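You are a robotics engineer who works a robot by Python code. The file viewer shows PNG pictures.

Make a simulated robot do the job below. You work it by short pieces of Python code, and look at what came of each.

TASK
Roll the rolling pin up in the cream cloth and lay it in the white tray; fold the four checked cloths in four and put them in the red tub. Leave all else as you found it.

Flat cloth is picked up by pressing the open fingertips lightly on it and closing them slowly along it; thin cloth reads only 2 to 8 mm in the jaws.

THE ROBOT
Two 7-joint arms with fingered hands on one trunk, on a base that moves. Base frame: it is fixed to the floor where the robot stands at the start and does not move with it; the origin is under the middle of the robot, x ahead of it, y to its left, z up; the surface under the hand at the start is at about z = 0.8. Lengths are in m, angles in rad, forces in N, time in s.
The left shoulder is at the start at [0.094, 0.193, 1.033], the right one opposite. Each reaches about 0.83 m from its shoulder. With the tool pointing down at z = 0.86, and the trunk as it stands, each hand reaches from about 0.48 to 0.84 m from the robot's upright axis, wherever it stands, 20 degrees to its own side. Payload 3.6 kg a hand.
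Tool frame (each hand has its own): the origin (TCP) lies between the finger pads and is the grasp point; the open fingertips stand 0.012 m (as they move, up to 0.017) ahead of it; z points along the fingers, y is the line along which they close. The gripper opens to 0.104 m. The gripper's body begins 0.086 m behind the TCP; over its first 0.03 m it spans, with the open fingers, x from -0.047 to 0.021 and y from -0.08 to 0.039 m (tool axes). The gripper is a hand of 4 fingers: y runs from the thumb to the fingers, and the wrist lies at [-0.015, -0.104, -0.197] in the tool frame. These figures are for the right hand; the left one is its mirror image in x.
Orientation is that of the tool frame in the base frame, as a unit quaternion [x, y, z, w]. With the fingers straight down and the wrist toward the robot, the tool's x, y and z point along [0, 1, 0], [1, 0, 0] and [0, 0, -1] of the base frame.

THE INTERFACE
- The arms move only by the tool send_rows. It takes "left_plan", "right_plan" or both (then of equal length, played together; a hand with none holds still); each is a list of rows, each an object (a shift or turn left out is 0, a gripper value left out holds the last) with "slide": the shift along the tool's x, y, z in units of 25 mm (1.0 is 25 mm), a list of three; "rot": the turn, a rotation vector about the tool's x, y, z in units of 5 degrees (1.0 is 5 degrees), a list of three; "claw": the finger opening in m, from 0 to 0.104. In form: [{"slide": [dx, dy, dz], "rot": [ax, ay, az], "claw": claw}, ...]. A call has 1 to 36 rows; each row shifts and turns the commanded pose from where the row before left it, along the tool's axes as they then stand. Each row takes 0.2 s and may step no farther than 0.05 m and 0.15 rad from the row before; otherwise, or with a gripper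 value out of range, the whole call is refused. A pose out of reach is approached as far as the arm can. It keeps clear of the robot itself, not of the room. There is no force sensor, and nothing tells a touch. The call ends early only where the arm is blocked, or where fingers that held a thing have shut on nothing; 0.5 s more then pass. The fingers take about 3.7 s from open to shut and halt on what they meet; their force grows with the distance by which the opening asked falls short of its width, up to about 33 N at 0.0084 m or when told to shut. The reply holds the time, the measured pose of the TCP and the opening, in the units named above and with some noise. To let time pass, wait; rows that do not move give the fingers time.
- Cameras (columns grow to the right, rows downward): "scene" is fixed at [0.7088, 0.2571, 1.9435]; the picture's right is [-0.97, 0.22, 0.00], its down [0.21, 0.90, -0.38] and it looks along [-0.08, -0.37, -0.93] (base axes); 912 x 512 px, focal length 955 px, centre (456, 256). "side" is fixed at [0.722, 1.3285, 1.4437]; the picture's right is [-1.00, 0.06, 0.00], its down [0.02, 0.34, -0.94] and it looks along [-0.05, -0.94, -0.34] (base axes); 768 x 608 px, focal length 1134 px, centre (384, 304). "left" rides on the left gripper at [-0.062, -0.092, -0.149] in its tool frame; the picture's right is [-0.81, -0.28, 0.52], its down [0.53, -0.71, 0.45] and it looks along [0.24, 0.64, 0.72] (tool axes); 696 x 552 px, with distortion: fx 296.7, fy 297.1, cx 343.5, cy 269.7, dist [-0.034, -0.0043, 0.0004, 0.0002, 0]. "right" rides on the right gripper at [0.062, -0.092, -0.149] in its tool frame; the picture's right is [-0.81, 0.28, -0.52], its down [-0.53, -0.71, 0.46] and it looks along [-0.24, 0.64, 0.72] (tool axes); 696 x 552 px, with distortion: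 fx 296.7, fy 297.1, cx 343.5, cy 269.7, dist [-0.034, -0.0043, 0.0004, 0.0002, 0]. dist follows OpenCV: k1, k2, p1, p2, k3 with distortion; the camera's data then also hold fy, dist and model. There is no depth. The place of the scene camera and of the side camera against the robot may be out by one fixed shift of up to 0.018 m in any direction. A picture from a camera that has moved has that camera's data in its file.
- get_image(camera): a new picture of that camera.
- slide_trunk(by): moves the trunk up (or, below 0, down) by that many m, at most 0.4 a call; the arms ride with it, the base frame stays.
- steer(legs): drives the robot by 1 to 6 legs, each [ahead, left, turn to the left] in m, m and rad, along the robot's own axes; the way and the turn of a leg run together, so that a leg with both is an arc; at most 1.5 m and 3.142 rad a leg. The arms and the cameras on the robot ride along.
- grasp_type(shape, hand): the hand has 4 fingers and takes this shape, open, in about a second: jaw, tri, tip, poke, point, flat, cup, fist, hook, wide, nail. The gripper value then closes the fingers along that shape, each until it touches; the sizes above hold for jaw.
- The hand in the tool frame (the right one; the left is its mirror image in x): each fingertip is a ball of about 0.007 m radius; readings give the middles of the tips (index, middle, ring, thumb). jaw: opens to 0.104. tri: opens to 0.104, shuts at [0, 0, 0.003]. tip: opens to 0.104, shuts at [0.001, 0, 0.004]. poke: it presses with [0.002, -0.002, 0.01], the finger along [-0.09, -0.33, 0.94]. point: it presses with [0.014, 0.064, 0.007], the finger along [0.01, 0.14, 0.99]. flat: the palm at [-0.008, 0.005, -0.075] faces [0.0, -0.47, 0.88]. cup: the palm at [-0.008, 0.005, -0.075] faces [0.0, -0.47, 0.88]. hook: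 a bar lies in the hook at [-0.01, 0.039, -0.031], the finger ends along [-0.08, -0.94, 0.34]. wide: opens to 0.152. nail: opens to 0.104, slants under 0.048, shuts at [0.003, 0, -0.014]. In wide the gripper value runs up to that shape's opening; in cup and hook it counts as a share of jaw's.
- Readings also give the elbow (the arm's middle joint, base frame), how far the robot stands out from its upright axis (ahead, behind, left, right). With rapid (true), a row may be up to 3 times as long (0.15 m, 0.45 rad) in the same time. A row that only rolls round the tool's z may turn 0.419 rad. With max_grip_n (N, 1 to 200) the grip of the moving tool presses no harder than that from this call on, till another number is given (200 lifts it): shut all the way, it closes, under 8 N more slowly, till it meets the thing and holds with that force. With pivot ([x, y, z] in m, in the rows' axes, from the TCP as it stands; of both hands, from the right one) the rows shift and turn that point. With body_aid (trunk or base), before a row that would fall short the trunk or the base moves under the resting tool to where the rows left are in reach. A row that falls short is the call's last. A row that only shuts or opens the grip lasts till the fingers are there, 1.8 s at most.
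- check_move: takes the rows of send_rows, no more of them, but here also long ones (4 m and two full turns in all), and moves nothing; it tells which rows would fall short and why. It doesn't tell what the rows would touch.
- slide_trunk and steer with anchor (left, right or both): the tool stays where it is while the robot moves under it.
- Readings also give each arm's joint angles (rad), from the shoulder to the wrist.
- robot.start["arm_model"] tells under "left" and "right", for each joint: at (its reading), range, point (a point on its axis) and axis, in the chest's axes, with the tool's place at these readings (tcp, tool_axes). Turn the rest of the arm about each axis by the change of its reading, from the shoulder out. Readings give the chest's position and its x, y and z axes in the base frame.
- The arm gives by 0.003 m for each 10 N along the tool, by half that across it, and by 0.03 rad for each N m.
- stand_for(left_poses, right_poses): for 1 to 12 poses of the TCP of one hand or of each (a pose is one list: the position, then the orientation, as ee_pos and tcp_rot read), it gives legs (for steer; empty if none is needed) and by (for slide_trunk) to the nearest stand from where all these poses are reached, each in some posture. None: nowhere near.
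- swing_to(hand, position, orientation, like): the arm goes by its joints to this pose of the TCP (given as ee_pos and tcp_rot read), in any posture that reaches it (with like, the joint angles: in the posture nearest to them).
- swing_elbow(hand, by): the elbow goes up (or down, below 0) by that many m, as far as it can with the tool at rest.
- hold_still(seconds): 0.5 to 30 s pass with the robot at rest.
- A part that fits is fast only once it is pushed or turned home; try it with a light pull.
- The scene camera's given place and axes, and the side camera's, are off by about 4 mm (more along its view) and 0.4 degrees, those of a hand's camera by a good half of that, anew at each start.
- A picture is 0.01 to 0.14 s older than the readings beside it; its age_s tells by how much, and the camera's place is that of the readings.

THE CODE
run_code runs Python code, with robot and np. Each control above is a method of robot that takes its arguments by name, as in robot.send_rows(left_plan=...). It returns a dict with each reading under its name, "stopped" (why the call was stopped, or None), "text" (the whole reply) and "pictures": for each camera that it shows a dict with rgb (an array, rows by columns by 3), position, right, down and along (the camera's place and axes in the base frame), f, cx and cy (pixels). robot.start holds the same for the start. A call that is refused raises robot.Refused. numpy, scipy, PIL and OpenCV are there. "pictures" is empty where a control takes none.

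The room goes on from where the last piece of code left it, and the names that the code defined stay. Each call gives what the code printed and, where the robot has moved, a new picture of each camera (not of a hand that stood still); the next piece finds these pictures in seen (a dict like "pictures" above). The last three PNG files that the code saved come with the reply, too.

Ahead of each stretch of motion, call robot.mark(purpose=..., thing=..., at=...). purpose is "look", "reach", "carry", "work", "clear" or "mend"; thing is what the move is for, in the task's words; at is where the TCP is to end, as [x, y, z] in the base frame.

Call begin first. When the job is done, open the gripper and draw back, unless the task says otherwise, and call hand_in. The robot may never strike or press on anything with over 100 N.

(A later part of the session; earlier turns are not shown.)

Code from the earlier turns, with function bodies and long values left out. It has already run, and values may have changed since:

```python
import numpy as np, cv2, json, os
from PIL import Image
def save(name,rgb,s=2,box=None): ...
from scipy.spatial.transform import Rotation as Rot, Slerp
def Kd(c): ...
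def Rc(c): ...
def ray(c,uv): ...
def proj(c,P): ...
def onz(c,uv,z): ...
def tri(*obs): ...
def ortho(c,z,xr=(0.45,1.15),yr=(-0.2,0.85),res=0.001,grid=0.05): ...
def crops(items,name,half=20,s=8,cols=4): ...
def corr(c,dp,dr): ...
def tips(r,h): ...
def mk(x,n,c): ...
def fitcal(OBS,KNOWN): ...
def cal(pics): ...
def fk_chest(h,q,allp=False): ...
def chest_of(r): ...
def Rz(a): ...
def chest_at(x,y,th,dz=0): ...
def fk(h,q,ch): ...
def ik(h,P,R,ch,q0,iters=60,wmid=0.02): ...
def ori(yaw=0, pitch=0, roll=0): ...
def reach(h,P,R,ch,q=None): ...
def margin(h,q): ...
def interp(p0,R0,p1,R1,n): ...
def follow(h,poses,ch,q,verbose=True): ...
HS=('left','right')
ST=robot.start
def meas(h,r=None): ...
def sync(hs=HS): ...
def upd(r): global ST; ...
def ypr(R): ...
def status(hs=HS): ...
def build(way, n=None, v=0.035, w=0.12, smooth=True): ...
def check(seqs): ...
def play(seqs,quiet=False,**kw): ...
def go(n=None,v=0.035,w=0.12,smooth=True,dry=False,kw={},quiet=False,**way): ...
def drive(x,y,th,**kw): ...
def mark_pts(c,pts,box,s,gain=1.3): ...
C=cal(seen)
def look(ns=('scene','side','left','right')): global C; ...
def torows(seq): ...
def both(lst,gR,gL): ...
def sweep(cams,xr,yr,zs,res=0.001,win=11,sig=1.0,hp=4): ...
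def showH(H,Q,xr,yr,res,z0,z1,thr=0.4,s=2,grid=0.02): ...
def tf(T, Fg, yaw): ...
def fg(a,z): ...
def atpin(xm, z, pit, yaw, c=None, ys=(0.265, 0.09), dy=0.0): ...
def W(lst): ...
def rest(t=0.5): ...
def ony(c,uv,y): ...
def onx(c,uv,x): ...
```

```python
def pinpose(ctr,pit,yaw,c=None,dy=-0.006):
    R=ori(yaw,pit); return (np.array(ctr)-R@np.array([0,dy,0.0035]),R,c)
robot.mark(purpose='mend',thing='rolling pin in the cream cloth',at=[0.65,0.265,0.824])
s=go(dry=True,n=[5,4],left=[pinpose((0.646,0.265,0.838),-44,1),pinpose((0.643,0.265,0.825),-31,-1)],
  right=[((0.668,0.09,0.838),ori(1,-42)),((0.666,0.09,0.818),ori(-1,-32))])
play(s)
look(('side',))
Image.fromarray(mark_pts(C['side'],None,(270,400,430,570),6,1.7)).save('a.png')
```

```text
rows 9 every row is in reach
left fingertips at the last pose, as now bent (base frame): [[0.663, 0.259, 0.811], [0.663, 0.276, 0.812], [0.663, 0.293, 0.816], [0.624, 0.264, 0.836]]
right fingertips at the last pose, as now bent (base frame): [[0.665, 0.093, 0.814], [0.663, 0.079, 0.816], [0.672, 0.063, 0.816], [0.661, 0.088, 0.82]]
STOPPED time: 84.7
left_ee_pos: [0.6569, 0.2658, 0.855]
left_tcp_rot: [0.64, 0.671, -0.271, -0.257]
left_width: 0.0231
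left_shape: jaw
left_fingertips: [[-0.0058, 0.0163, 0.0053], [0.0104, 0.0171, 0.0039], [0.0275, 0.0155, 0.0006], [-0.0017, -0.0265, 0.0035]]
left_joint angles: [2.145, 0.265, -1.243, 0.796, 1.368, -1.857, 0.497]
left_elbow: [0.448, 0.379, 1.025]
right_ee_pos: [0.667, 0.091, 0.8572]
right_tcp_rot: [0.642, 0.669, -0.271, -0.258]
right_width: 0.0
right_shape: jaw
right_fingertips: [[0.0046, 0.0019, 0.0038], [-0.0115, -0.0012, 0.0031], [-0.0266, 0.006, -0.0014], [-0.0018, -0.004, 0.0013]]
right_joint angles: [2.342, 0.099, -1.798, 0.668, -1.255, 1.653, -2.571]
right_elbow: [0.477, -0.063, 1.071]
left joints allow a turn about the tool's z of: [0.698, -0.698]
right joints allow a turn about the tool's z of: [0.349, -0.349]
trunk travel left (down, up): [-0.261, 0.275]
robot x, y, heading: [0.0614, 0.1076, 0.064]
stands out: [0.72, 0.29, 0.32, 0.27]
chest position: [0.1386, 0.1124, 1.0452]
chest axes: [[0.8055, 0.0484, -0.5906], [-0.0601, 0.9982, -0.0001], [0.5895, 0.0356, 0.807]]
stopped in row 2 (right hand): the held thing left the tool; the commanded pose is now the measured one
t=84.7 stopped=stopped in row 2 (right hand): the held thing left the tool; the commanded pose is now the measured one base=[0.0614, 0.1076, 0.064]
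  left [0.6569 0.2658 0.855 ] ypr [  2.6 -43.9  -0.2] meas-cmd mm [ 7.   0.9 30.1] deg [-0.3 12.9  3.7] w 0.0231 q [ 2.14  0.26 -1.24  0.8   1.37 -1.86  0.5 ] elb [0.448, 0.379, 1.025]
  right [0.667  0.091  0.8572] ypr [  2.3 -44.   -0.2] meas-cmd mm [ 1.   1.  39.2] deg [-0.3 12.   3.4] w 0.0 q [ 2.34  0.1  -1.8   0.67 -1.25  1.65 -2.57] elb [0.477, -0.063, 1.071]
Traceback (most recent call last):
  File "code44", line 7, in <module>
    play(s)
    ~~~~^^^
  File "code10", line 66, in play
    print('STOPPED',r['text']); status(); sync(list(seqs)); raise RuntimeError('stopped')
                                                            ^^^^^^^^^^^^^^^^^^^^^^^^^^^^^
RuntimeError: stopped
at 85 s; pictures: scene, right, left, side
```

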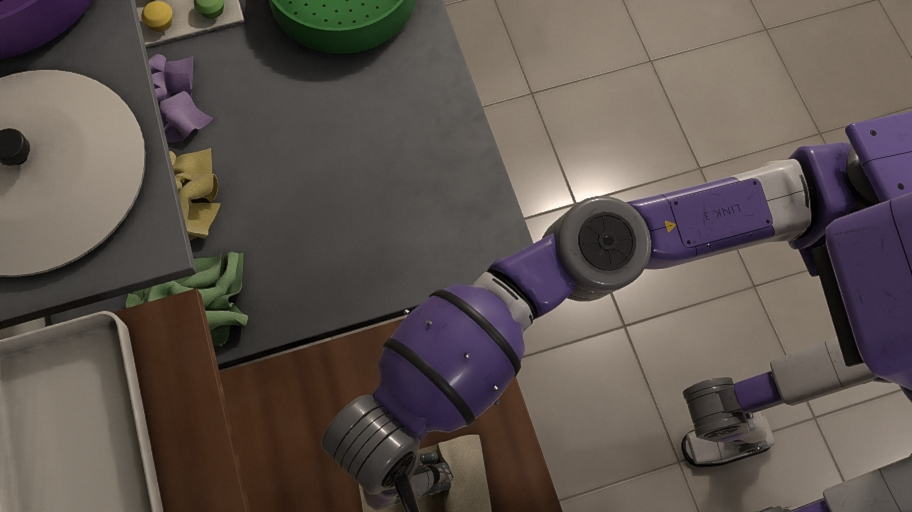

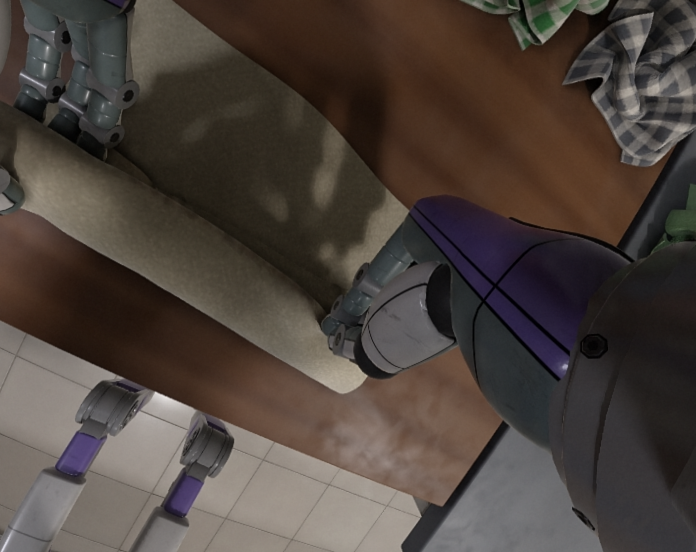

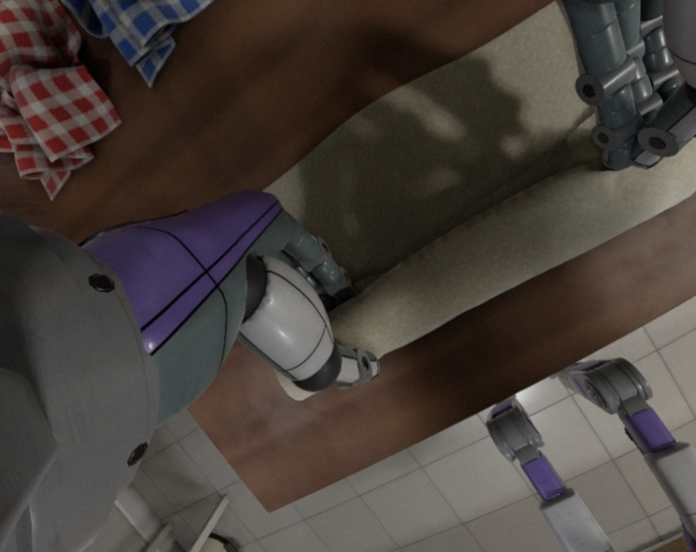

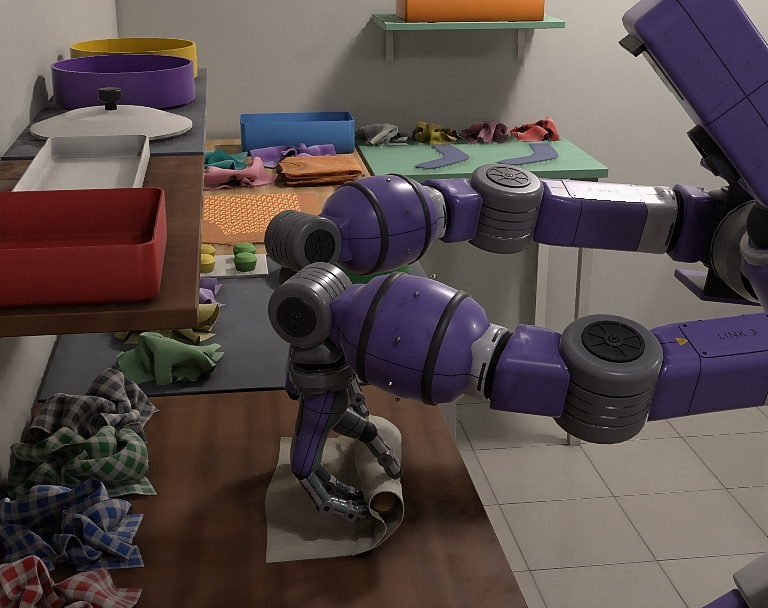

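```python
s=go(n=[4,4],left=[pinpose((0.646,0.265,0.838),-44,1),pinpose((0.643,0.265,0.825),-31,-1)],
  right=[((0.668,0.09,0.838),ori(1,-42)),((0.666,0.09,0.818),ori(-1,-32))])
look(('side',))
Image.fromarray(mark_pts(C['side'],None,(270,400,430,570),6,1.7)).save('a.png')
```

```text
STOPPED time: 85.4
left_ee_pos: [0.6551, 0.2654, 0.847]
left_tcp_rot: [0.643, 0.669, -0.27, -0.257]
left_width: 0.0073
left_shape: jaw
left_fingertips: [[-0.0059, 0.007, 0.0036], [0.0107, 0.0104, 0.004], [0.0262, 0.0062, -0.0001], [-0.0002, -0.0121, 0.0018]]
left_joint angles: [2.128, 0.274, -1.243, 0.819, 1.365, -1.847, 0.503]
left_elbow: [0.447, 0.382, 1.02]
right_ee_pos: [0.6676, 0.0902, 0.8496]
right_tcp_rot: [0.646, 0.668, -0.268, -0.255]
right_width: 0.0
right_shape: jaw
right_fingertips: [[0.0057, 0.0013, 0.0044], [-0.0115, -0.0012, 0.0031], [-0.0263, 0.0048, -0.0007], [-0.0003, -0.0039, 0.0012]]
right_joint angles: [2.334, 0.112, -1.801, 0.696, -1.264, 1.63, -2.552]
right_elbow: [0.477, -0.067, 1.068]
left joints allow a turn about the tool's z of: [0.698, -0.698]
right joints allow a turn about the tool's z of: [0.524, -0.349]
trunk travel left (down, up): [-0.261, 0.275]
robot x, y, heading: [0.0614, 0.1076, 0.064]
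stands out: [0.72, 0.29, 0.32, 0.27]
chest position: [0.1385, 0.1122, 1.0453]
chest axes: [[0.8056, 0.0485, -0.5904], [-0.0601, 0.9982, 0.0001], [0.5894, 0.0354, 0.8071]]
stopped in row 2 (left hand): the held thing left the tool; the commanded pose is now the measured one
t=85.4 stopped=stopped in row 2 (left hand): the held thing left the tool; the commanded pose is now the measured one base=[0.0614, 0.1076, 0.064]
  left [0.6551 0.2654 0.847 ] ypr [  2.2 -43.8  -0.3] meas-cmd mm [ 5.2  0.5 22.1] deg [-0.3 12.8  3.3] w 0.0073 q [ 2.13  0.27 -1.24  0.82  1.36 -1.85  0.5 ] elb [0.447, 0.382, 1.02]
  right [0.6676 0.0902 0.8496] ypr [  1.7 -43.4  -0.4] meas-cmd mm [ 1.6  0.2 31.6] deg [-0.4 11.4  3. ] w 0.0 q [ 2.33  0.11 -1.8   0.7  -1.26  1.63 -2.55] elb [0.477, -0.067, 1.068]
Traceback (most recent call last):
  File "code45", line 2, in <module>
    s=go(n=[4,4],left=[pinpose((0.646,0.265,0.838),-44,1),pinpose((0.643,0.265,0.825),-31,-1)],
  File "code10", line 72, in go
    return play(s,quiet,**kw)
  File "code10", line 66, in play
    print('STOPPED',r['text']); status(); sync(list(seqs)); raise RuntimeError('stopped')
                                                            ^^^^^^^^^^^^^^^^^^^^^^^^^^^^^
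RuntimeError: stopped
at 86 s; pictures: scene, right, left, side
```

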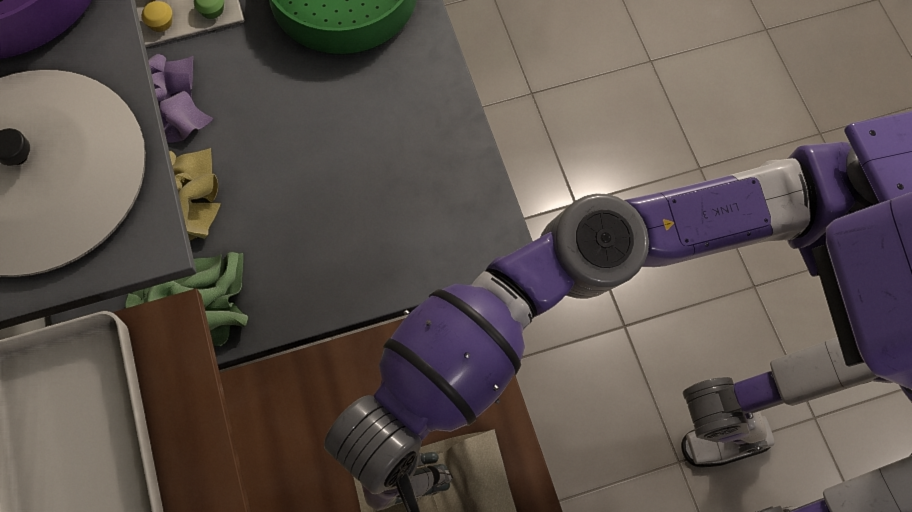

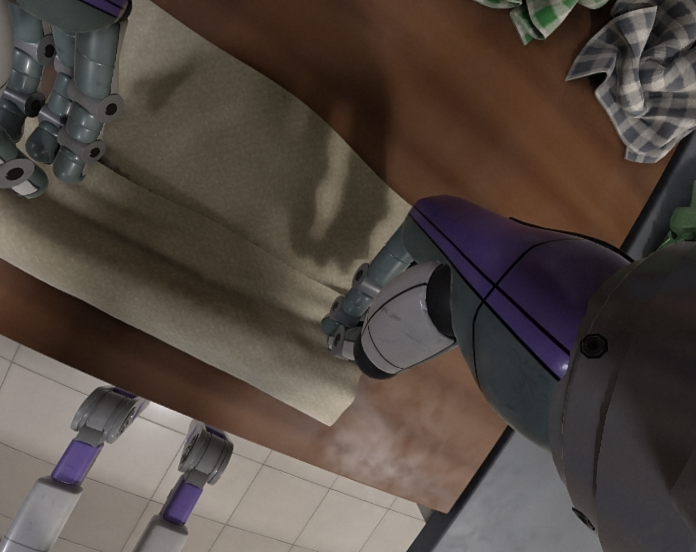

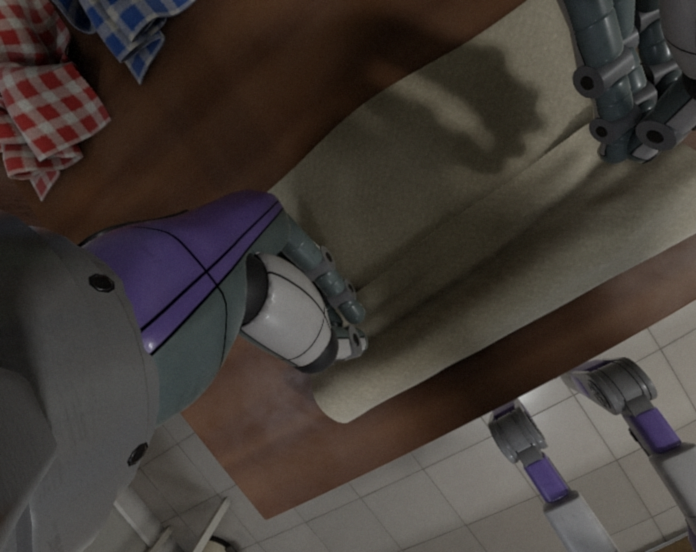

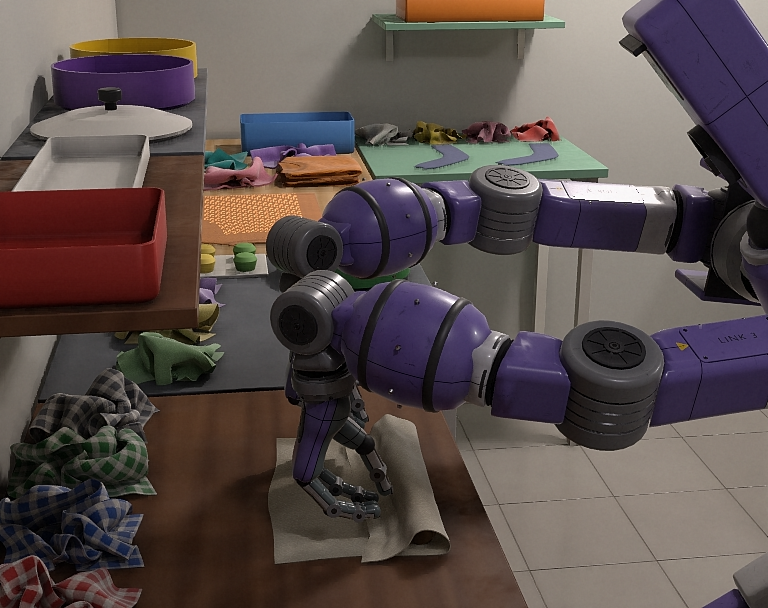

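```python
look()
Image.fromarray(mark_pts(C['side'],None,(260,400,480,580),6,1.7)).save('a.png')
xr=(.53,.80);yr=(0,.35)
Image.fromarray(np.vstack([ortho(C['side'],.81,xr,yr,.001/2.5,0.02),ortho(C['scene'],.81,xr,yr,.001/2.5,0.02)])).save('b.png')
```

```text
at 86 s; pictures: a.png, b.png
```

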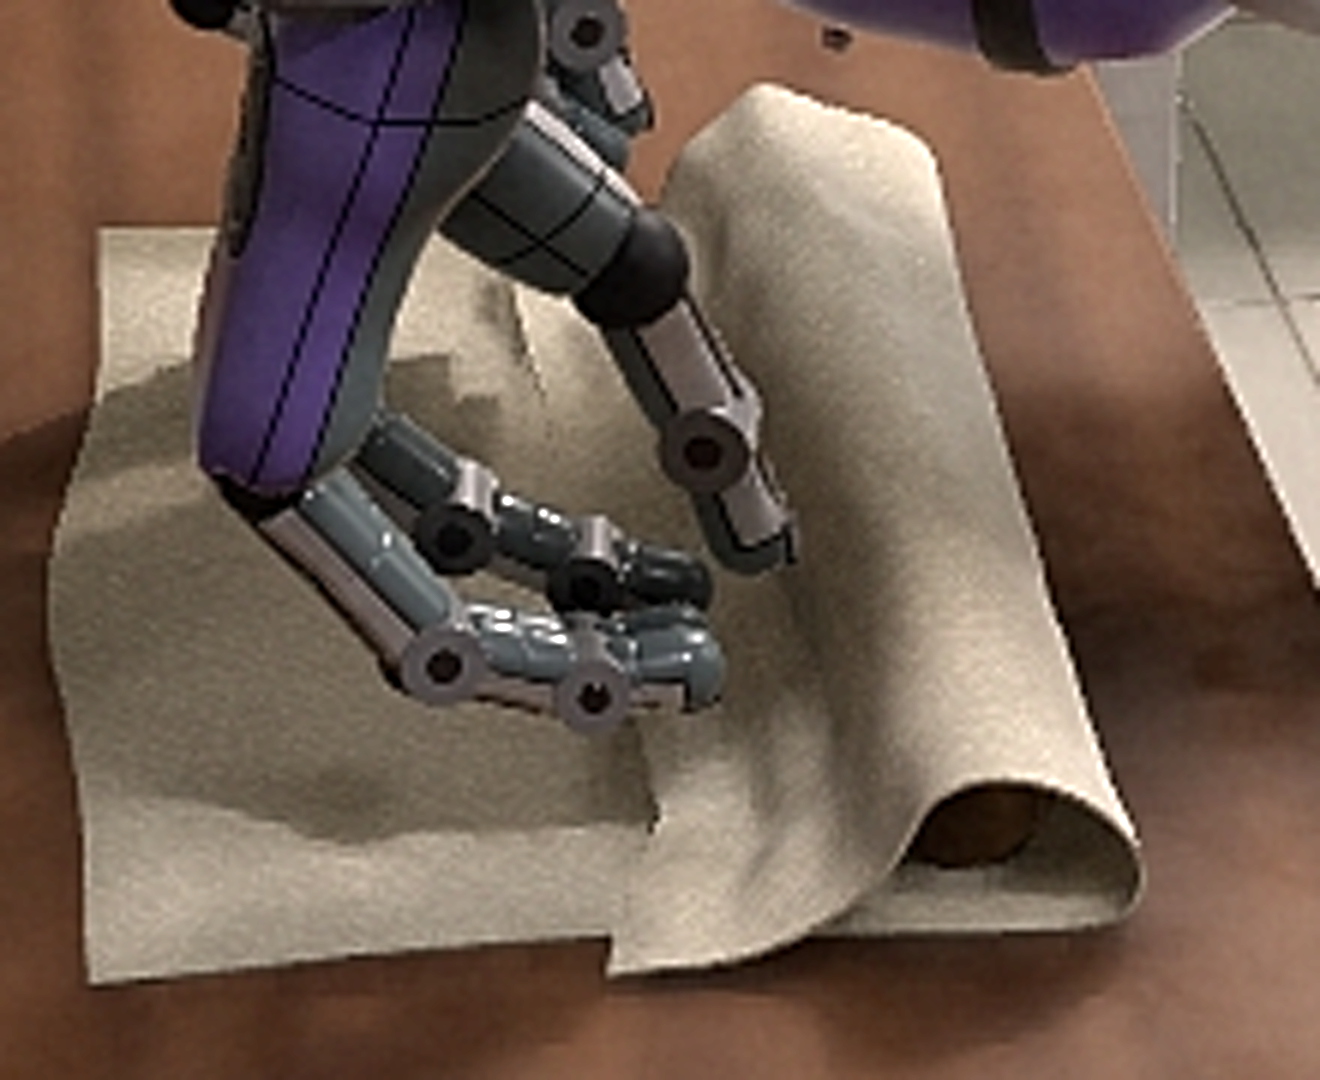

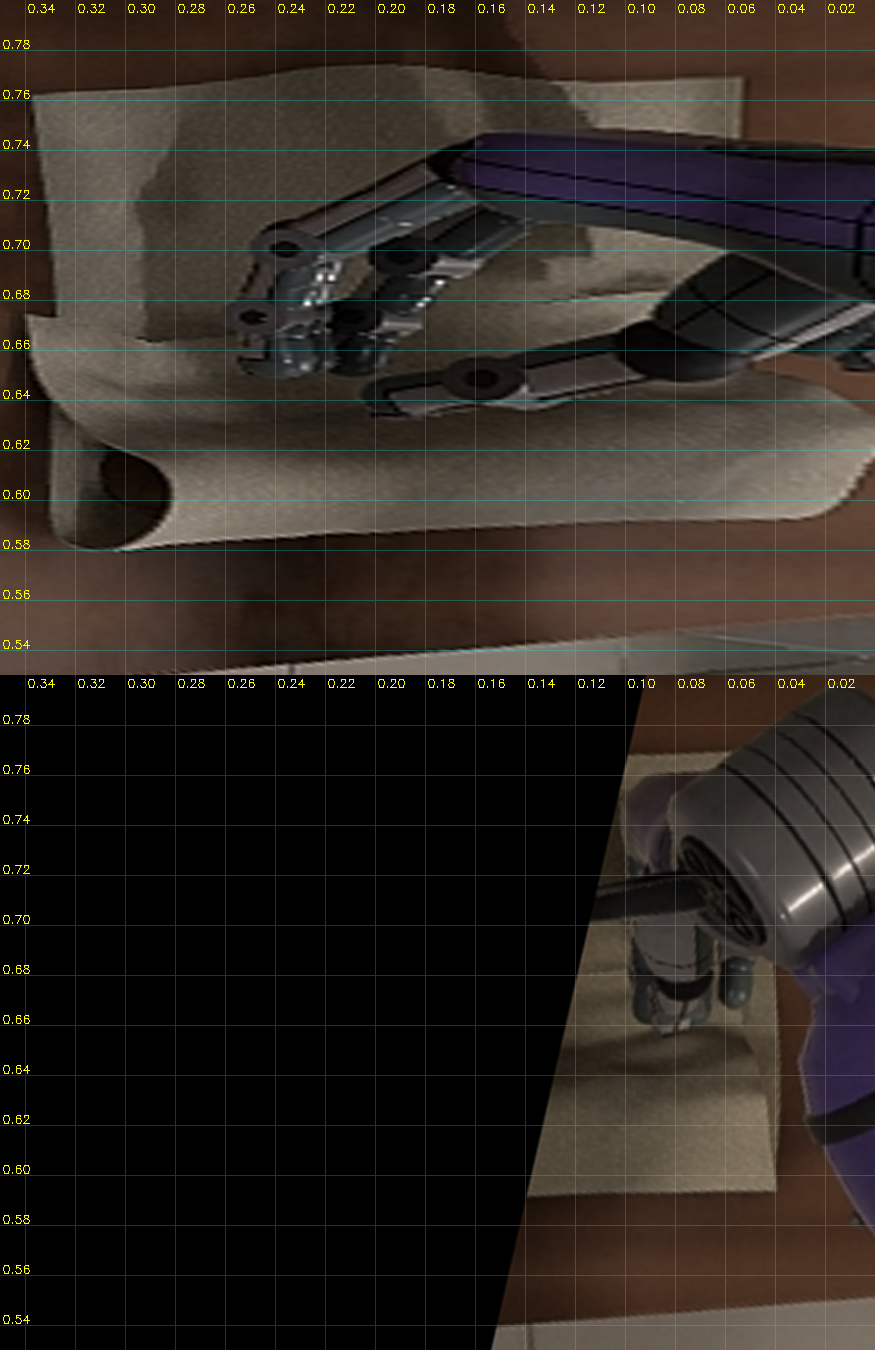

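```python
qn={h:np.array(ST[h+'_joint angles']) for h in HS}
for b in [(-0.02,0.17,0.04),(-0.05,0.17,0.04),(-0.08,0.17,0.04)]:
    ch=chest_at(*b);print('base',b)
    for h,y in(('left',0.265),('right',0.085)):
        follow(h,[((0.58,y,0.88),ori(2,28)),((0.58,y,0.775),ori(2,28)),((0.48,y,0.775),ori(2,28)),((0.65,y,0.775),ori(2,28)),((0.78,y,0.775),ori(2,28))],ch,qn[h])
```

```text
base (-0.02, 0.17, 0.04)
  left [0.58  0.265 0.88 ] err=0.000 worst=0.000 q=[ 2.07  0.69 -1.52  2.14  0.34 -1.46  1.49] min margin 0.38@4 elbow=[0.32 0.55 1.  ]
  left [0.58  0.265 0.775] err=0.000 worst=0.000 q=[ 1.71  0.67 -1.45  2.04  0.02 -1.36  1.47] min margin 0.47@4 elbow=[0.29 0.54 0.91]
  left [0.48  0.265 0.775] err=0.000 worst=0.000 q=[ 1.4   0.71 -1.29  2.38 -0.18 -1.6   1.35] min margin 0.14@4 elbow=[0.24 0.55 0.85]
  left [0.65  0.265 0.775] err=0.000 worst=0.000 q=[ 1.53  0.51 -1.11  1.76  0.   -1.19  1.17] min margin 0.76@4 elbow=[0.29 0.5  0.87]
  left [0.78  0.265 0.775] err=0.000 worst=0.000 q=[ 1.72  0.23 -1.08  1.03  0.1  -0.8   1.02] min margin 0.63@2 elbow=[0.35 0.42 0.9 ]
  right [0.58  0.085 0.88 ] err=0.000 worst=0.000 q=[ 2.42  0.78 -1.92  2.2  -2.73  1.32 -1.41] min margin 0.13@5 elbow=[ 0.33 -0.21  1.08]
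  right [0.58  0.085 0.775] err=0.068 worst=0.068 q=[ 2.46  0.57 -2.35  2.11 -2.83  1.26 -0.98] min margin 0.03@5 elbow=[ 0.36 -0.16  1.08]
  right [0.48  0.085 0.775] err=0.074 worst=0.078 q=[ 2.55  0.43 -2.54  2.44 -2.83  1.58 -0.71] min margin 0.03@3 elbow=[ 0.37 -0.12  1.11]
  right [0.65  0.085 0.775] err=0.046 worst=0.078 q=[ 2.38  0.56 -2.24  1.83 -2.83  1.06 -1.11] min margin 0.03@5 elbow=[ 0.37 -0.15  1.06]
  right [0.78  0.085 0.775] err=0.001 worst=0.038 q=[ 2.2   0.37 -2.07  1.14 -2.77  0.65 -1.4 ] min margin 0.09@5 elbow=[ 0.39 -0.1   1.02]
base (-0.05, 0.17, 0.04)
  left [0.58  0.265 0.88 ] err=0.000 worst=0.000 q=[ 2.05  0.66 -1.49  2.02  0.34 -1.38  1.43] min margin 0.50@4 elbow=[0.29 0.54 1.  ]
  left [0.58  0.265 0.775] err=0.000 worst=0.000 q=[ 1.71  0.63 -1.41  1.92  0.04 -1.29  1.43] min margin 0.59@4 elbow=[0.27 0.54 0.91]
  left [0.48  0.265 0.775] err=0.000 worst=0.000 q=[ 1.46  0.7  -1.29  2.28 -0.12 -1.53  1.36] min margin 0.23@4 elbow=[0.23 0.55 0.87]
  left [0.65  0.265 0.775] err=0.000 worst=0.000 q=[ 1.6   0.47 -1.15  1.62  0.04 -1.12  1.18] min margin 0.88@2 elbow=[0.28 0.49 0.88]
  left [0.78  0.265 0.775] err=0.000 worst=0.000 q=[ 1.81  0.13 -1.12  0.75  0.16 -0.66  0.99] min margin 0.53@2 elbow=[0.33 0.39 0.92]
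  right [0.58  0.085 0.88 ] err=0.000 worst=0.000 q=[ 2.41  0.75 -1.91  2.08 -2.72  1.24 -1.45] min margin 0.14@5 elbow=[ 0.3  -0.2   1.07]
  right [0.58  0.085 0.775] err=0.060 worst=0.060 q=[ 2.42  0.57 -2.3   1.99 -2.83  1.17 -1.04] min margin 0.03@5 elbow=[ 0.33 -0.16  1.07]
  right [0.48  0.085 0.775] err=0.078 worst=0.078 q=[ 2.52  0.5  -2.48  2.35 -2.83  1.48 -0.81] min margin 0.03@5 elbow=[ 0.33 -0.14  1.1 ]
  right [0.65  0.085 0.775] err=0.034 worst=0.077 q=[ 2.34  0.53 -2.2   1.69 -2.83  0.97 -1.16] min margin 0.03@5 elbow=[ 0.34 -0.15  1.05]
  right [0.78  0.085 0.775] err=0.001 worst=0.025 q=[ 2.16  0.28 -2.05  0.91 -2.68  0.53 -1.5 ] min margin 0.19@5 elbow=[ 0.36 -0.07  1.01]
base (-0.08, 0.17, 0.04)
  left [0.58  0.265 0.88 ] err=0.000 worst=0.000 q=[ 2.04  0.62 -1.46  1.89  0.35 -1.31  1.38] min margin 0.62@4 elbow=[0.27 0.53 0.99]
  left [0.58  0.265 0.775] err=0.000 worst=0.000 q=[ 1.72  0.58 -1.38  1.8   0.06 -1.21  1.39] min margin 0.71@4 elbow=[0.25 0.52 0.91]
  left [0.48  0.265 0.775] err=0.000 worst=0.000 q=[ 1.5   0.68 -1.28  2.18 -0.08 -1.46  1.35] min margin 0.33@4 elbow=[0.21 0.55 0.87]
  left [0.65  0.265 0.775] err=0.000 worst=0.000 q=[ 1.65  0.42 -1.16  1.47  0.07 -1.03  1.16] min margin 0.82@2 elbow=[0.26 0.48 0.89]
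  left [0.78  0.265 0.775] err=0.007 worst=0.007 q=[ 1.93 -0.08 -1.19  0.26  0.32 -0.4   0.89] min margin 0.22@4 elbow=[0.31 0.33 0.96]
  right [0.58  0.085 0.88 ] err=0.000 worst=0.000 q=[ 2.4   0.72 -1.9   1.96 -2.7   1.15 -1.49] min margin 0.16@5 elbow=[ 0.28 -0.19  1.07]
  right [0.58  0.085 0.775] err=0.050 worst=0.050 q=[ 2.39  0.56 -2.26  1.87 -2.83  1.09 -1.09] min margin 0.03@5 elbow=[ 0.3  -0.16  1.07]
  right [0.48  0.085 0.775] err=0.076 worst=0.076 q=[ 2.5   0.54 -2.42  2.25 -2.83  1.39 -0.89] min margin 0.03@5 elbow=[ 0.3  -0.15  1.09]
  right [0.65  0.085 0.775] err=0.021 worst=0.071 q=[ 2.3   0.5  -2.15  1.55 -2.83  0.88 -1.22] min margin 0.03@5 elbow=[ 0.31 -0.14  1.04]
  right [0.78  0.085 0.775] err=0.000 worst=0.010 q=[ 2.09  0.13 -2.01  0.54 -2.44  0.37 -1.79] min margin 0.42@5 elbow=[ 0.33 -0.02  0.98]
at 86 s; pictures: none, as the robot has not moved
```

```python
robot.mark(purpose='reach',thing='rolling pin in the cream cloth',at=[0.57,0.16,0.83])
s=go(dry=True,n=[3,9],left=[((0.665,0.265,0.88),ori(2,-30),0.02),((0.655,0.17,0.89),ori(2,28),0.07)],
  right=[((0.675,0.085,0.885),ori(2,-30),0.02),((0.70,-0.06,0.90),ori(10,0),0.06)])
play(s,kw=None) if False else play(s,max_grip_n=200)
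drive(-0.03,0.11,0.06)
r=upd(robot.grasp_type(shape='flat',hand='left'));print(r['left_fingertips'],r['left_width']);status()
look(('side',))
Image.fromarray(mark_pts(C['side'],tips(ST,'left'),(340,300,600,580),4,1.7)).save('a.png')
```

```text
rows 12 every row is in reach
left fingertips at the last pose, as now bent (base frame): [[0.662, 0.164, 0.889], [0.664, 0.181, 0.89], [0.659, 0.197, 0.892], [0.647, 0.17, 0.882]]
right fingertips at the last pose, as now bent (base frame): [[0.701, -0.054, 0.896], [0.703, -0.071, 0.897], [0.71, -0.086, 0.901], [0.695, -0.062, 0.899]]
rows 12
t=88.4 stopped=None base=[0.0614, 0.1076, 0.064]
  left [0.6545 0.1696 0.8903] ypr [ 2.2 28.  -0. ] meas-cmd mm [-0.5 -0.4  0.3] deg [-0.   0.   0.2] w 0.0671 q [ 1.98  0.54 -1.4   2.1   0.31 -1.57  1.41] elb [0.411, 0.459, 0.977]
  right [ 0.7    -0.0605  0.9002] ypr [9.9 0.2 0.3] meas-cmd mm [ 0.  -0.5  0.2] deg [ 0.3 -0.1 -0.1] w 0.0574 q [ 2.57  0.89 -1.88  1.71 -1.79  1.03 -2.33] elb [0.387, -0.29, 1.104]
t=90.0 stopped=None base=[-0.0268, 0.1136, 0.054]
  left [0.5647 0.1697 0.8898] ypr [ 1.7 27.8  0.1] meas-cmd mm [0. 0. 0.] deg [0. 0. 0.] w 0.0671 q [ 1.98  0.55 -1.39  2.09  0.31 -1.57  1.41] elb [0.321, 0.46, 0.977]
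  right [ 0.6084 -0.0606  0.8996] ypr [9.5 0.1 0.2] meas-cmd mm [0. 0. 0.] deg [0. 0. 0.] w 0.0574 q [ 2.57  0.88 -1.88  1.71 -1.8   1.03 -2.33] elb [0.294, -0.2891, 1.104]
[[-0.0108, 0.0943, -0.0225], [0.0099, 0.1041, -0.0167], [0.0315, 0.0932, -0.0198], [-0.0466, 0.0532, -0.0457]] 0.0
t=90.9 stopped=None base=[-0.0272, 0.1136, 0.054]
  left [0.5642 0.1697 0.8901] ypr [ 1.8 27.9 -0. ] meas-cmd mm [-0.5  0.   0.3] deg [-0.1 -0.1  0.1] w 0.0 q [ 1.98  0.55 -1.39  2.09  0.31 -1.57  1.41] elb [0.321, 0.46, 0.977]
  right [ 0.6078 -0.0606  0.8998] ypr [9.5 0.1 0.2] meas-cmd mm [-0.6  0.   0.2] deg [0. 0. 0.] w 0.0574 q [ 2.57  0.88 -1.88  1.71 -1.8   1.03 -2.33] elb [0.294, -0.2891, 1.104]
at 91 s; pictures: scene, right, left, side, a.png
```

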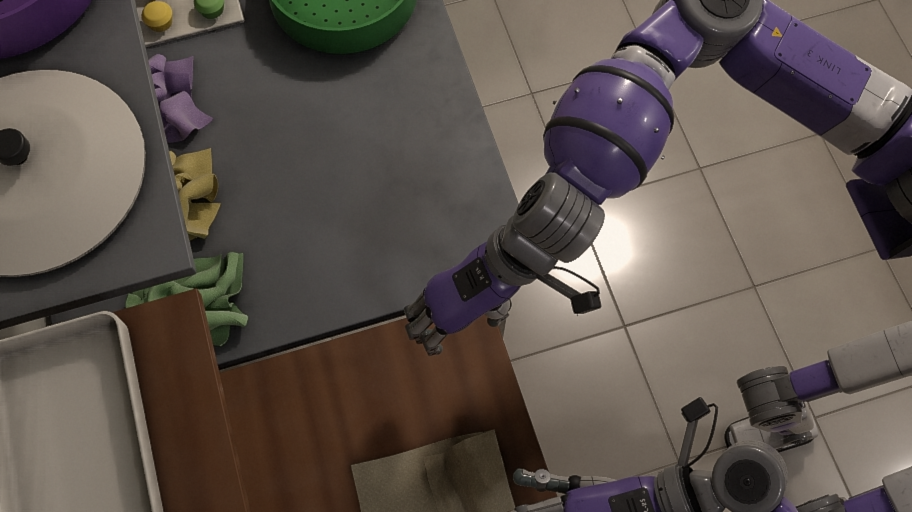

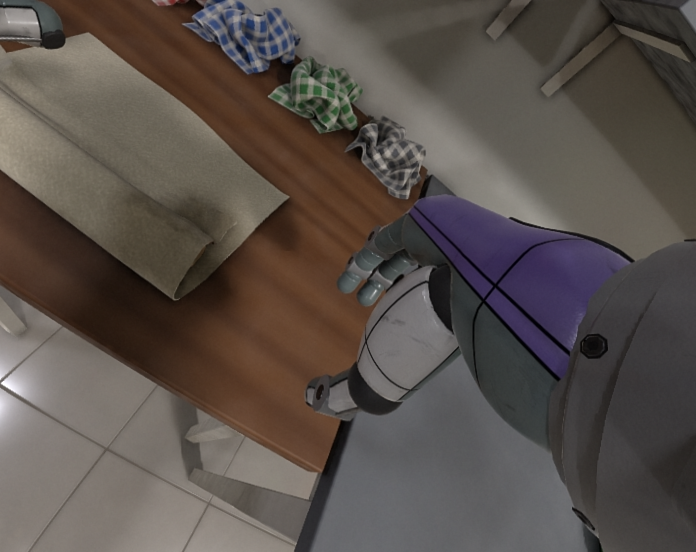

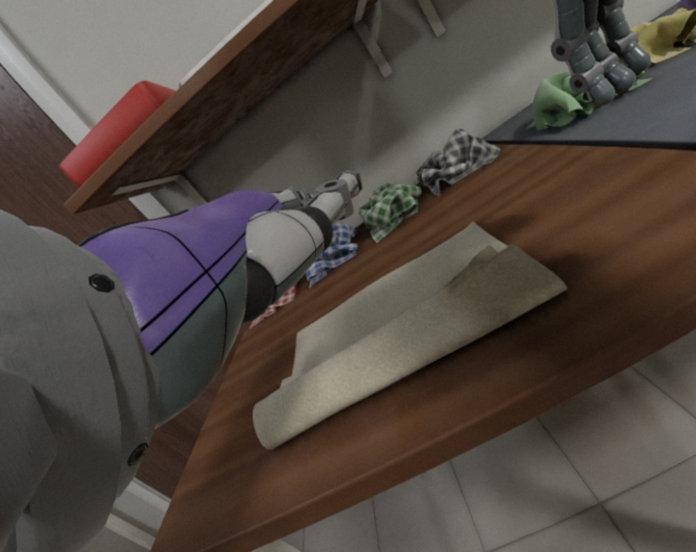

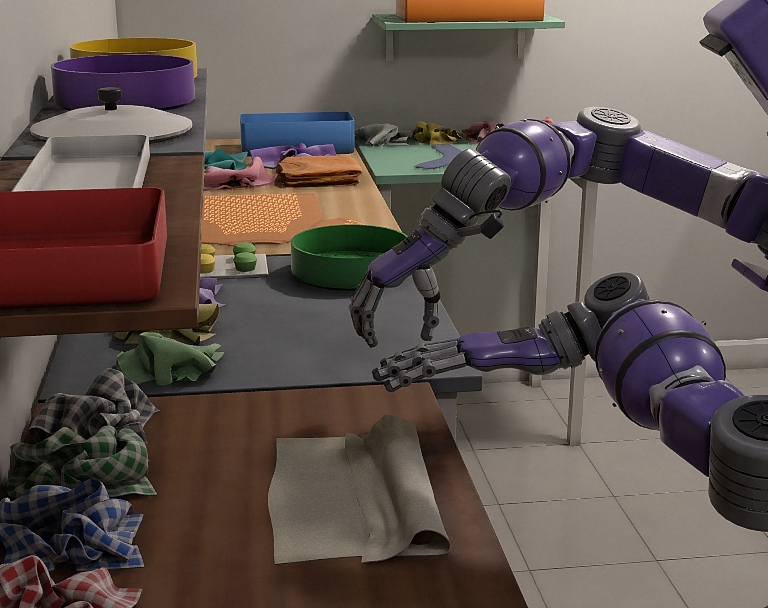

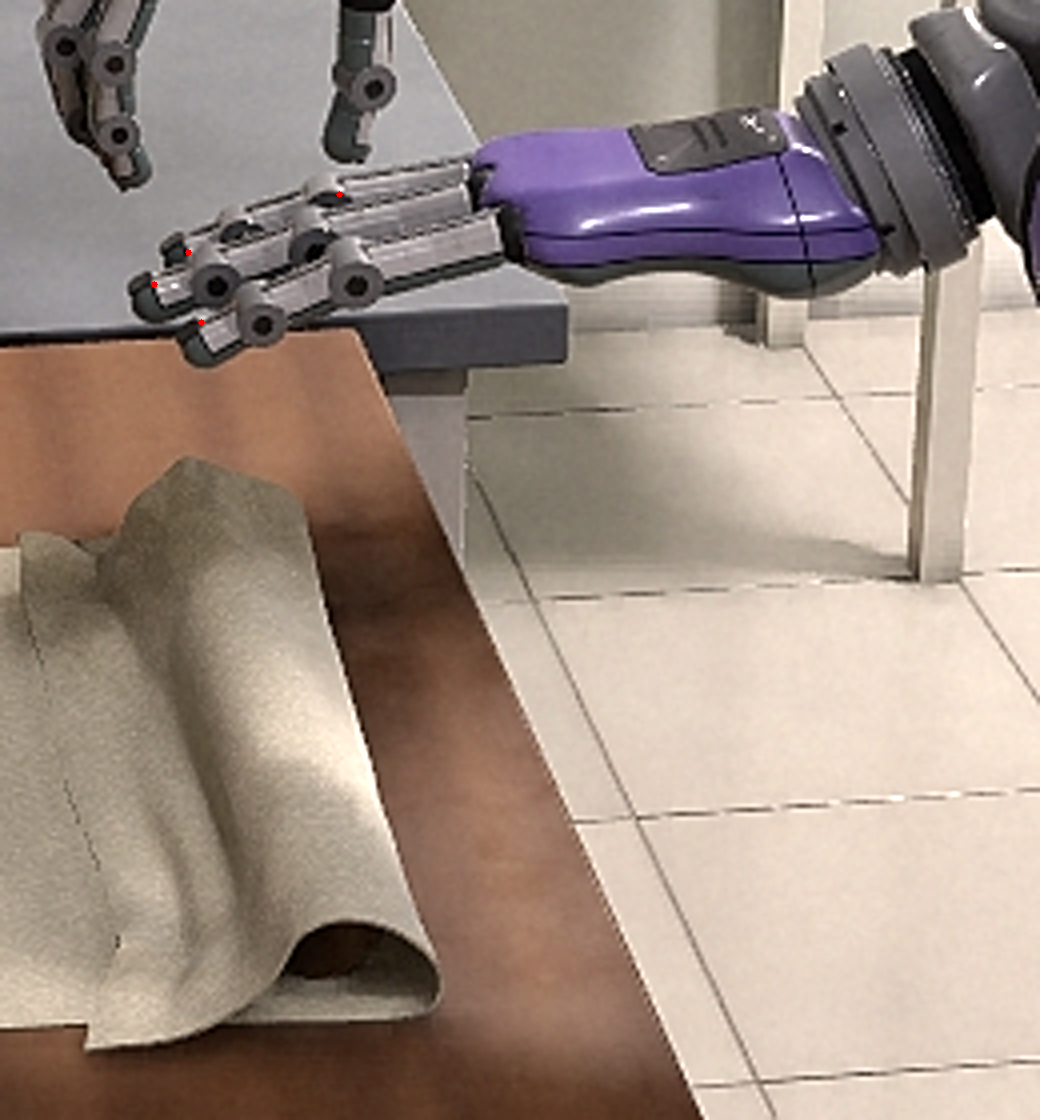

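```python
def intool(c,uv,h,tx):
    p,R=meas(h);o,v=ray(c,uv);o2=R.T@(o-p);v2=R.T@v;q=o2+v2*(tx-o2[0])/v2[0];return q
def fu(q,pit): a=np.radians(pit);return np.array([q[1]*np.cos(a)+q[2]*np.sin(a),q[1]*np.sin(a)-q[2]*np.cos(a)])
z2=lambda u,v:(340+(u+.5)/4-.5,300+(v+.5)/4-.5)
for n,uv,tx in[('ring tip',(205,340),0.0315),('ring DIP',(262,325),0.038),('ring PIP',(357,285),0.036),('ring MCP',(510,235),0.026),('mid DIP',(217,285),0.017),('mid PIP',(315,245),0.017),
  ('ring under a',(205,367),0.034),('ring under b',(310,322),0.032),('ring under c',(440,283),0.03),('ring under d',(495,270),0.029),('palm a',(560,280),0.02),('palm b',(700,276),0.015),('palm c',(810,298),0.015)]:
    q=intool(C['side'],z2(*uv),'left',tx);print(n,q,fu(q,28),fu(q,41))
for t in ST['left_fingertips']: print(fu(t,28),fu(t,41))
Image.fromarray(np.hstack([mark_pts(C['left'],tips(ST,'left'),(200,130,400,350),4,1.7),mark_pts(C['scene'],tips(ST,'left'),(490,392,690,512),4,1.7).repeat(1,0)[:880] if False else np.pad(mark_pts(C['scene'],tips(ST,'left'),(490,392,690,512),4,1.7),((0,400),(0,0),(0,0)))])).save('a.png')
xr=(.53,.80);yr=(0,.35)
Image.fromarray(np.vstack([ortho(C['side'],.8185,xr,yr,.001/2.5,0.02),ortho(C['scene'],.8185,xr,yr,.001/2.5,0.02)])).save('b.png')
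```

```text
ring tip [ 0.0315  0.0897 -0.0154] [0.0719 0.0557] [0.0576 0.0705]
ring DIP [ 0.038   0.0797 -0.0284] [0.057  0.0625] [0.0415 0.0737]
ring PIP [ 0.036   0.0612 -0.0494] [0.0309 0.0723] [0.0138 0.0774]
ring MCP [ 0.026   0.0271 -0.0776] [-0.0125  0.0812] [-0.0305  0.0763]
mid DIP [ 0.017   0.0902 -0.0264] [0.0672 0.0656] [0.0507 0.0791]
mid PIP [ 0.017   0.0714 -0.0487] [0.0402 0.0765] [0.0219 0.0836]
ring under a [ 0.034   0.0866 -0.0092] [0.0722 0.0488] [0.0593 0.0638]
ring under b [ 0.032   0.0663 -0.0328] [0.0432 0.0601] [0.0285 0.0683]
ring under c [ 0.03    0.0389 -0.0579] [0.0072 0.0694] [-0.0086  0.0693]
ring under d [ 0.029   0.0268 -0.0676] [-0.0081  0.0722] [-0.0241  0.0686]
palm a [ 0.02    0.0058 -0.0701] [-0.0278  0.0646] [-0.0417  0.0567]
palm b [ 0.015  -0.0311 -0.0868] [-0.0682  0.062 ] [-0.0804  0.0451]
palm c [ 0.015  -0.0627 -0.0946] [-0.0997  0.0541] [-0.1093  0.0303]
[0.0727 0.0641] [0.0564 0.0788]
[0.0841 0.0636] [0.0676 0.0809]
[0.073  0.0612] [0.0573 0.0761]
[0.0255 0.0653] [0.0102 0.0694]
Traceback (most recent call last):
  File "code49", line 10, in <module>
    Image.fromarray(np.hstack([mark_pts(C['left'],tips(ST,'left'),(200,130,400,350),4,1.7),mark_pts(C['scene'],tips(ST,'left'),(490,392,690,512),4,1.7).repeat(1,0)[:880] if False else np.pad(mark_pts(C['scene'],tips(ST,'left'),(490,392,690,512),4,1.7),((0,400),(0,0),(0,0)))])).save('a.png')
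                                        ~^^^^^^^^
KeyError: 'left'
at 91 s; pictures: none, as the robot has not moved
```

```python
def look(ns=('scene','side','left','right')):
    for n in ns: C.update(cal(robot.get_image(camera=n)['pictures']))
    return C
look()
xr=(.53,.80);yr=(0,.35)
Image.fromarray(np.vstack([ortho(C['side'],.8185,xr,yr,.001/2.5,0.02),ortho(C['scene'],.8185,xr,yr,.001/2.5,0.02)])).save('b.png')
Image.fromarray(mark_pts(C['right'],None,(100,150,300,320),5,1.8)).save('a.png')
RING=np.array([(0.026,0.0271,-0.0776),(0.029,0.0612,-0.0494),(0.030,0.0797,-0.0284),(0.0315,0.0897,-0.0154)])
RS=np.r_[0,np.cumsum(np.linalg.norm(np.diff(RING,axis=0),axis=1))];print(RS)
def flatR(yaw,pit,tilt):
    # tilt>0 raises the thumb side (left hand), about the level forward axis
    return Rz(np.radians(yaw))@Rot.from_rotvec([-np.radians(tilt),0,0]).as_matrix()@ori(0,pit)
def onfinger(s,x,ztop,pit,y=0.172,yaw=0,tilt=18,press=0.0):
    q=np.array([np.interp(s,RS,RING[:,i]) for i in range(3)]);R=flatR(yaw,pit,tilt)
    return (np.array([x,y,ztop+0.008-press])-R@q,R,None)
p,R,_=onfinger(0.03,0.612,0.835,41)
print(p,[ (p+R@np.array(t)).round(3) for t in ST['left_fingertips']],p+R@np.array([0.015,-0.104,-0.197]),p+R@np.array([-0.062,-0.092,-0.149]))
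s=go(dry=True,left=[onfinger(0.03,0.612,0.86,41),onfinger(0.03,0.612,0.835,41),onfinger(0.078,0.564,0.835,41),onfinger(0.01,0.632,0.835,33)])
```

```text
[0.     0.0444 0.0724 0.0888]
[0.6125 0.1215 0.7784] [array([0.669, 0.136, 0.857]), array([0.68 , 0.156, 0.852]), array([0.67 , 0.175, 0.841]), array([0.623, 0.099, 0.859])] [0.4048 0.1606 0.8502] [0.4453 0.0787 0.8471]
rows 15 every row is in reach
left fingertips at the last pose, as now bent (base frame): [[0.709, 0.134, 0.848], [0.72, 0.154, 0.841], [0.709, 0.174, 0.83], [0.661, 0.1, 0.855]]
at 91 s; pictures: scene, side, b.png, a.png
```

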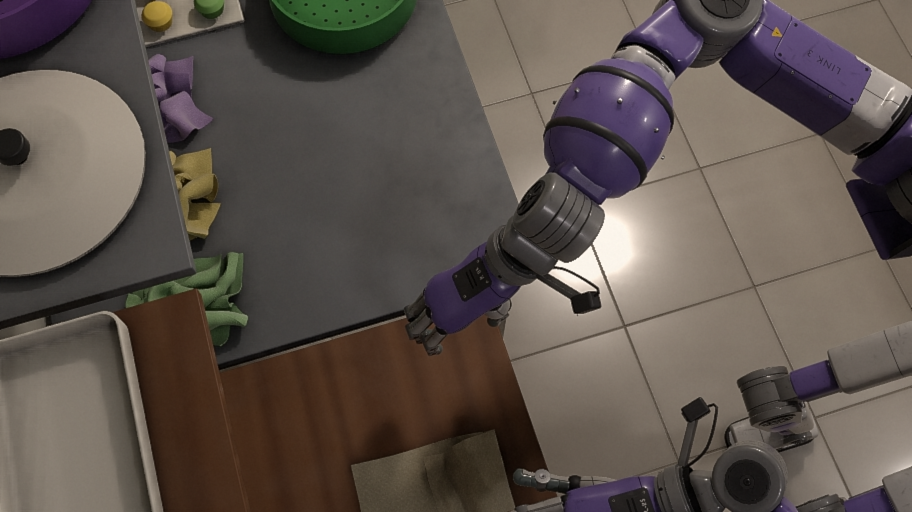

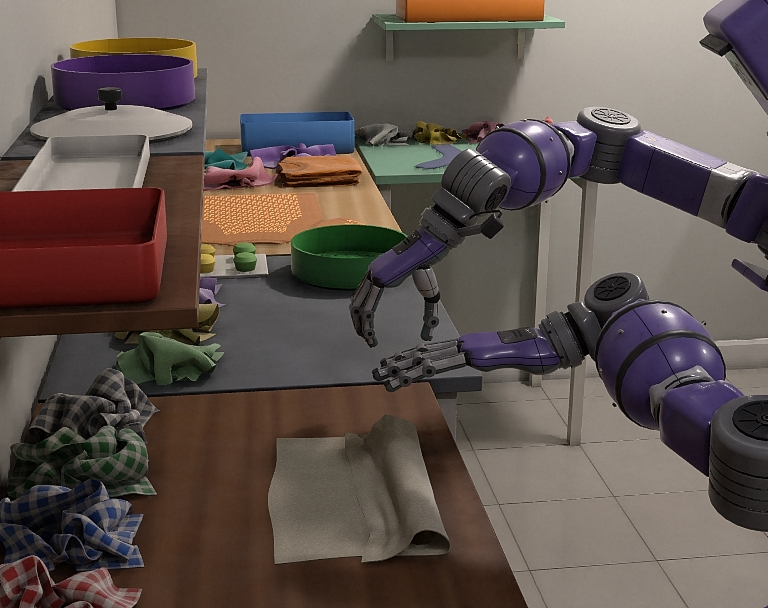

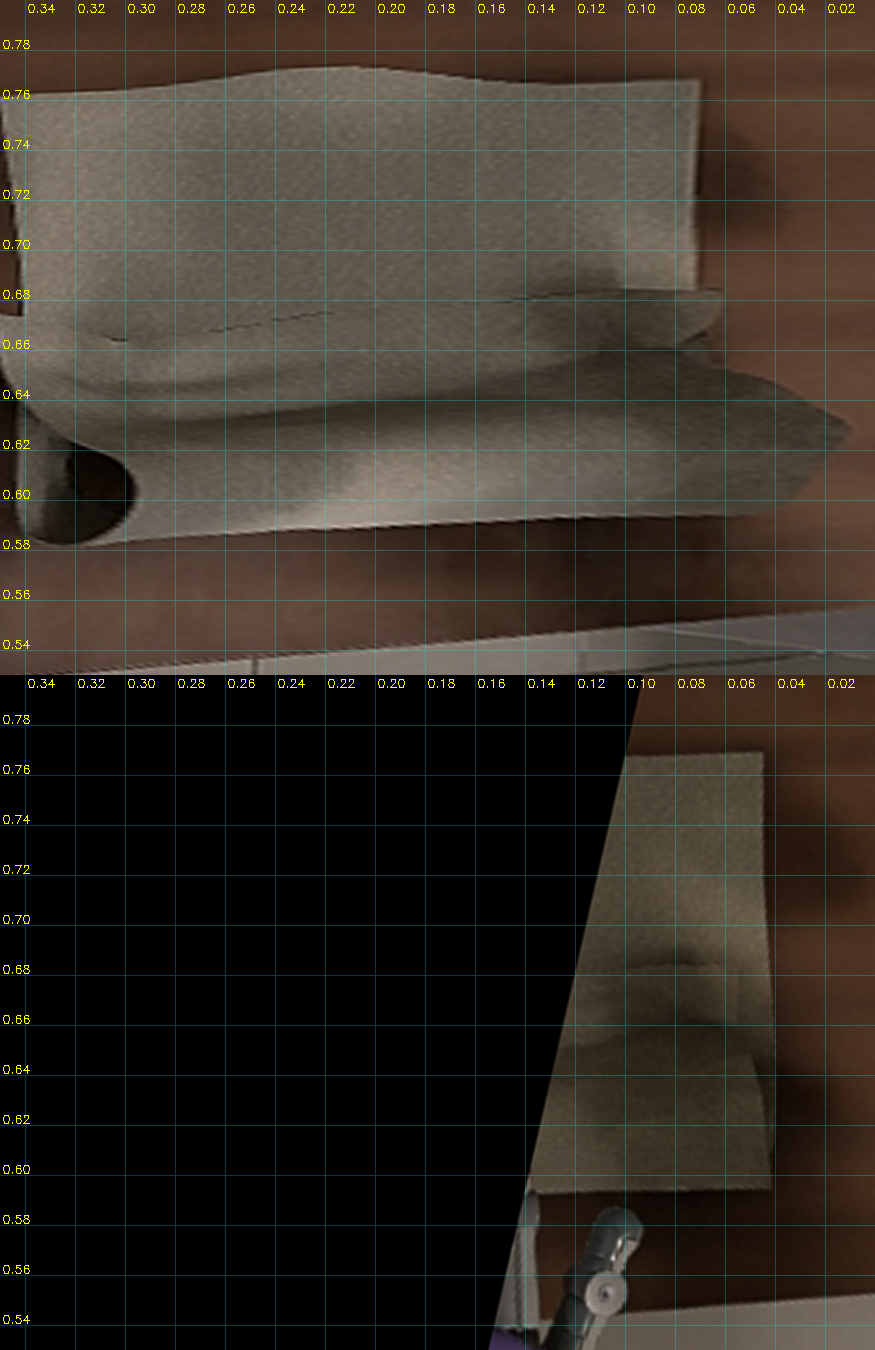

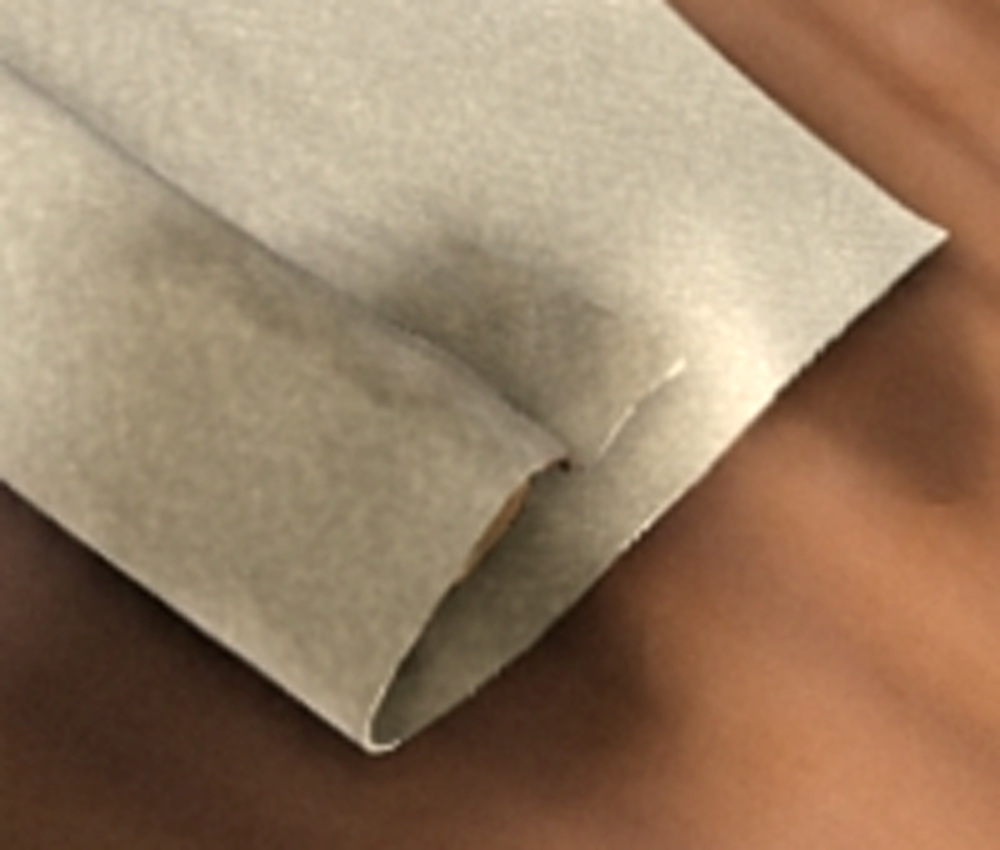

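```python
robot.mark(purpose='work',thing='rolling pin in the cream cloth',at=[0.62,0.12,0.775])
kw_=dict(y=0.168,yaw=0)
go(left=[onfinger(0.034,0.62,0.86,41,**kw_),onfinger(0.034,0.62,0.835,41,press=0.003,**kw_)],n=[6,5])
print(ST['left_fingertips'],tips(ST,'left'))
look()
Image.fromarray(mark_pts(C['side'],tips(ST,'left'),(300,400,520,580),5,1.7)).save('a.png')
```

```text
rows 11
t=93.4 stopped=None base=[-0.0272, 0.1136, 0.054]
  left [0.6159 0.1168 0.7757] ypr [ 14.9  38.5 -23.3] meas-cmd mm [-0.6 -0.4  0.4] deg [-0.   0.1 -0.1] w 0.0959 q [ 1.66  0.42 -1.5   1.76 -0.33 -1.21  1.88] elb [0.301, 0.423, 0.881]
[[-0.0121, 0.0962, -0.0241], [0.0102, 0.1027, -0.0148], [0.0337, 0.0967, -0.0241], [-0.04, 0.0555, -0.0472]] [[0.6728 0.1303 0.8567]
 [0.6839 0.1506 0.8472]
 [0.6733 0.174  0.8428]
 [0.6269 0.101  0.8566]]
at 93 s; pictures: scene, left, side, a.png
```

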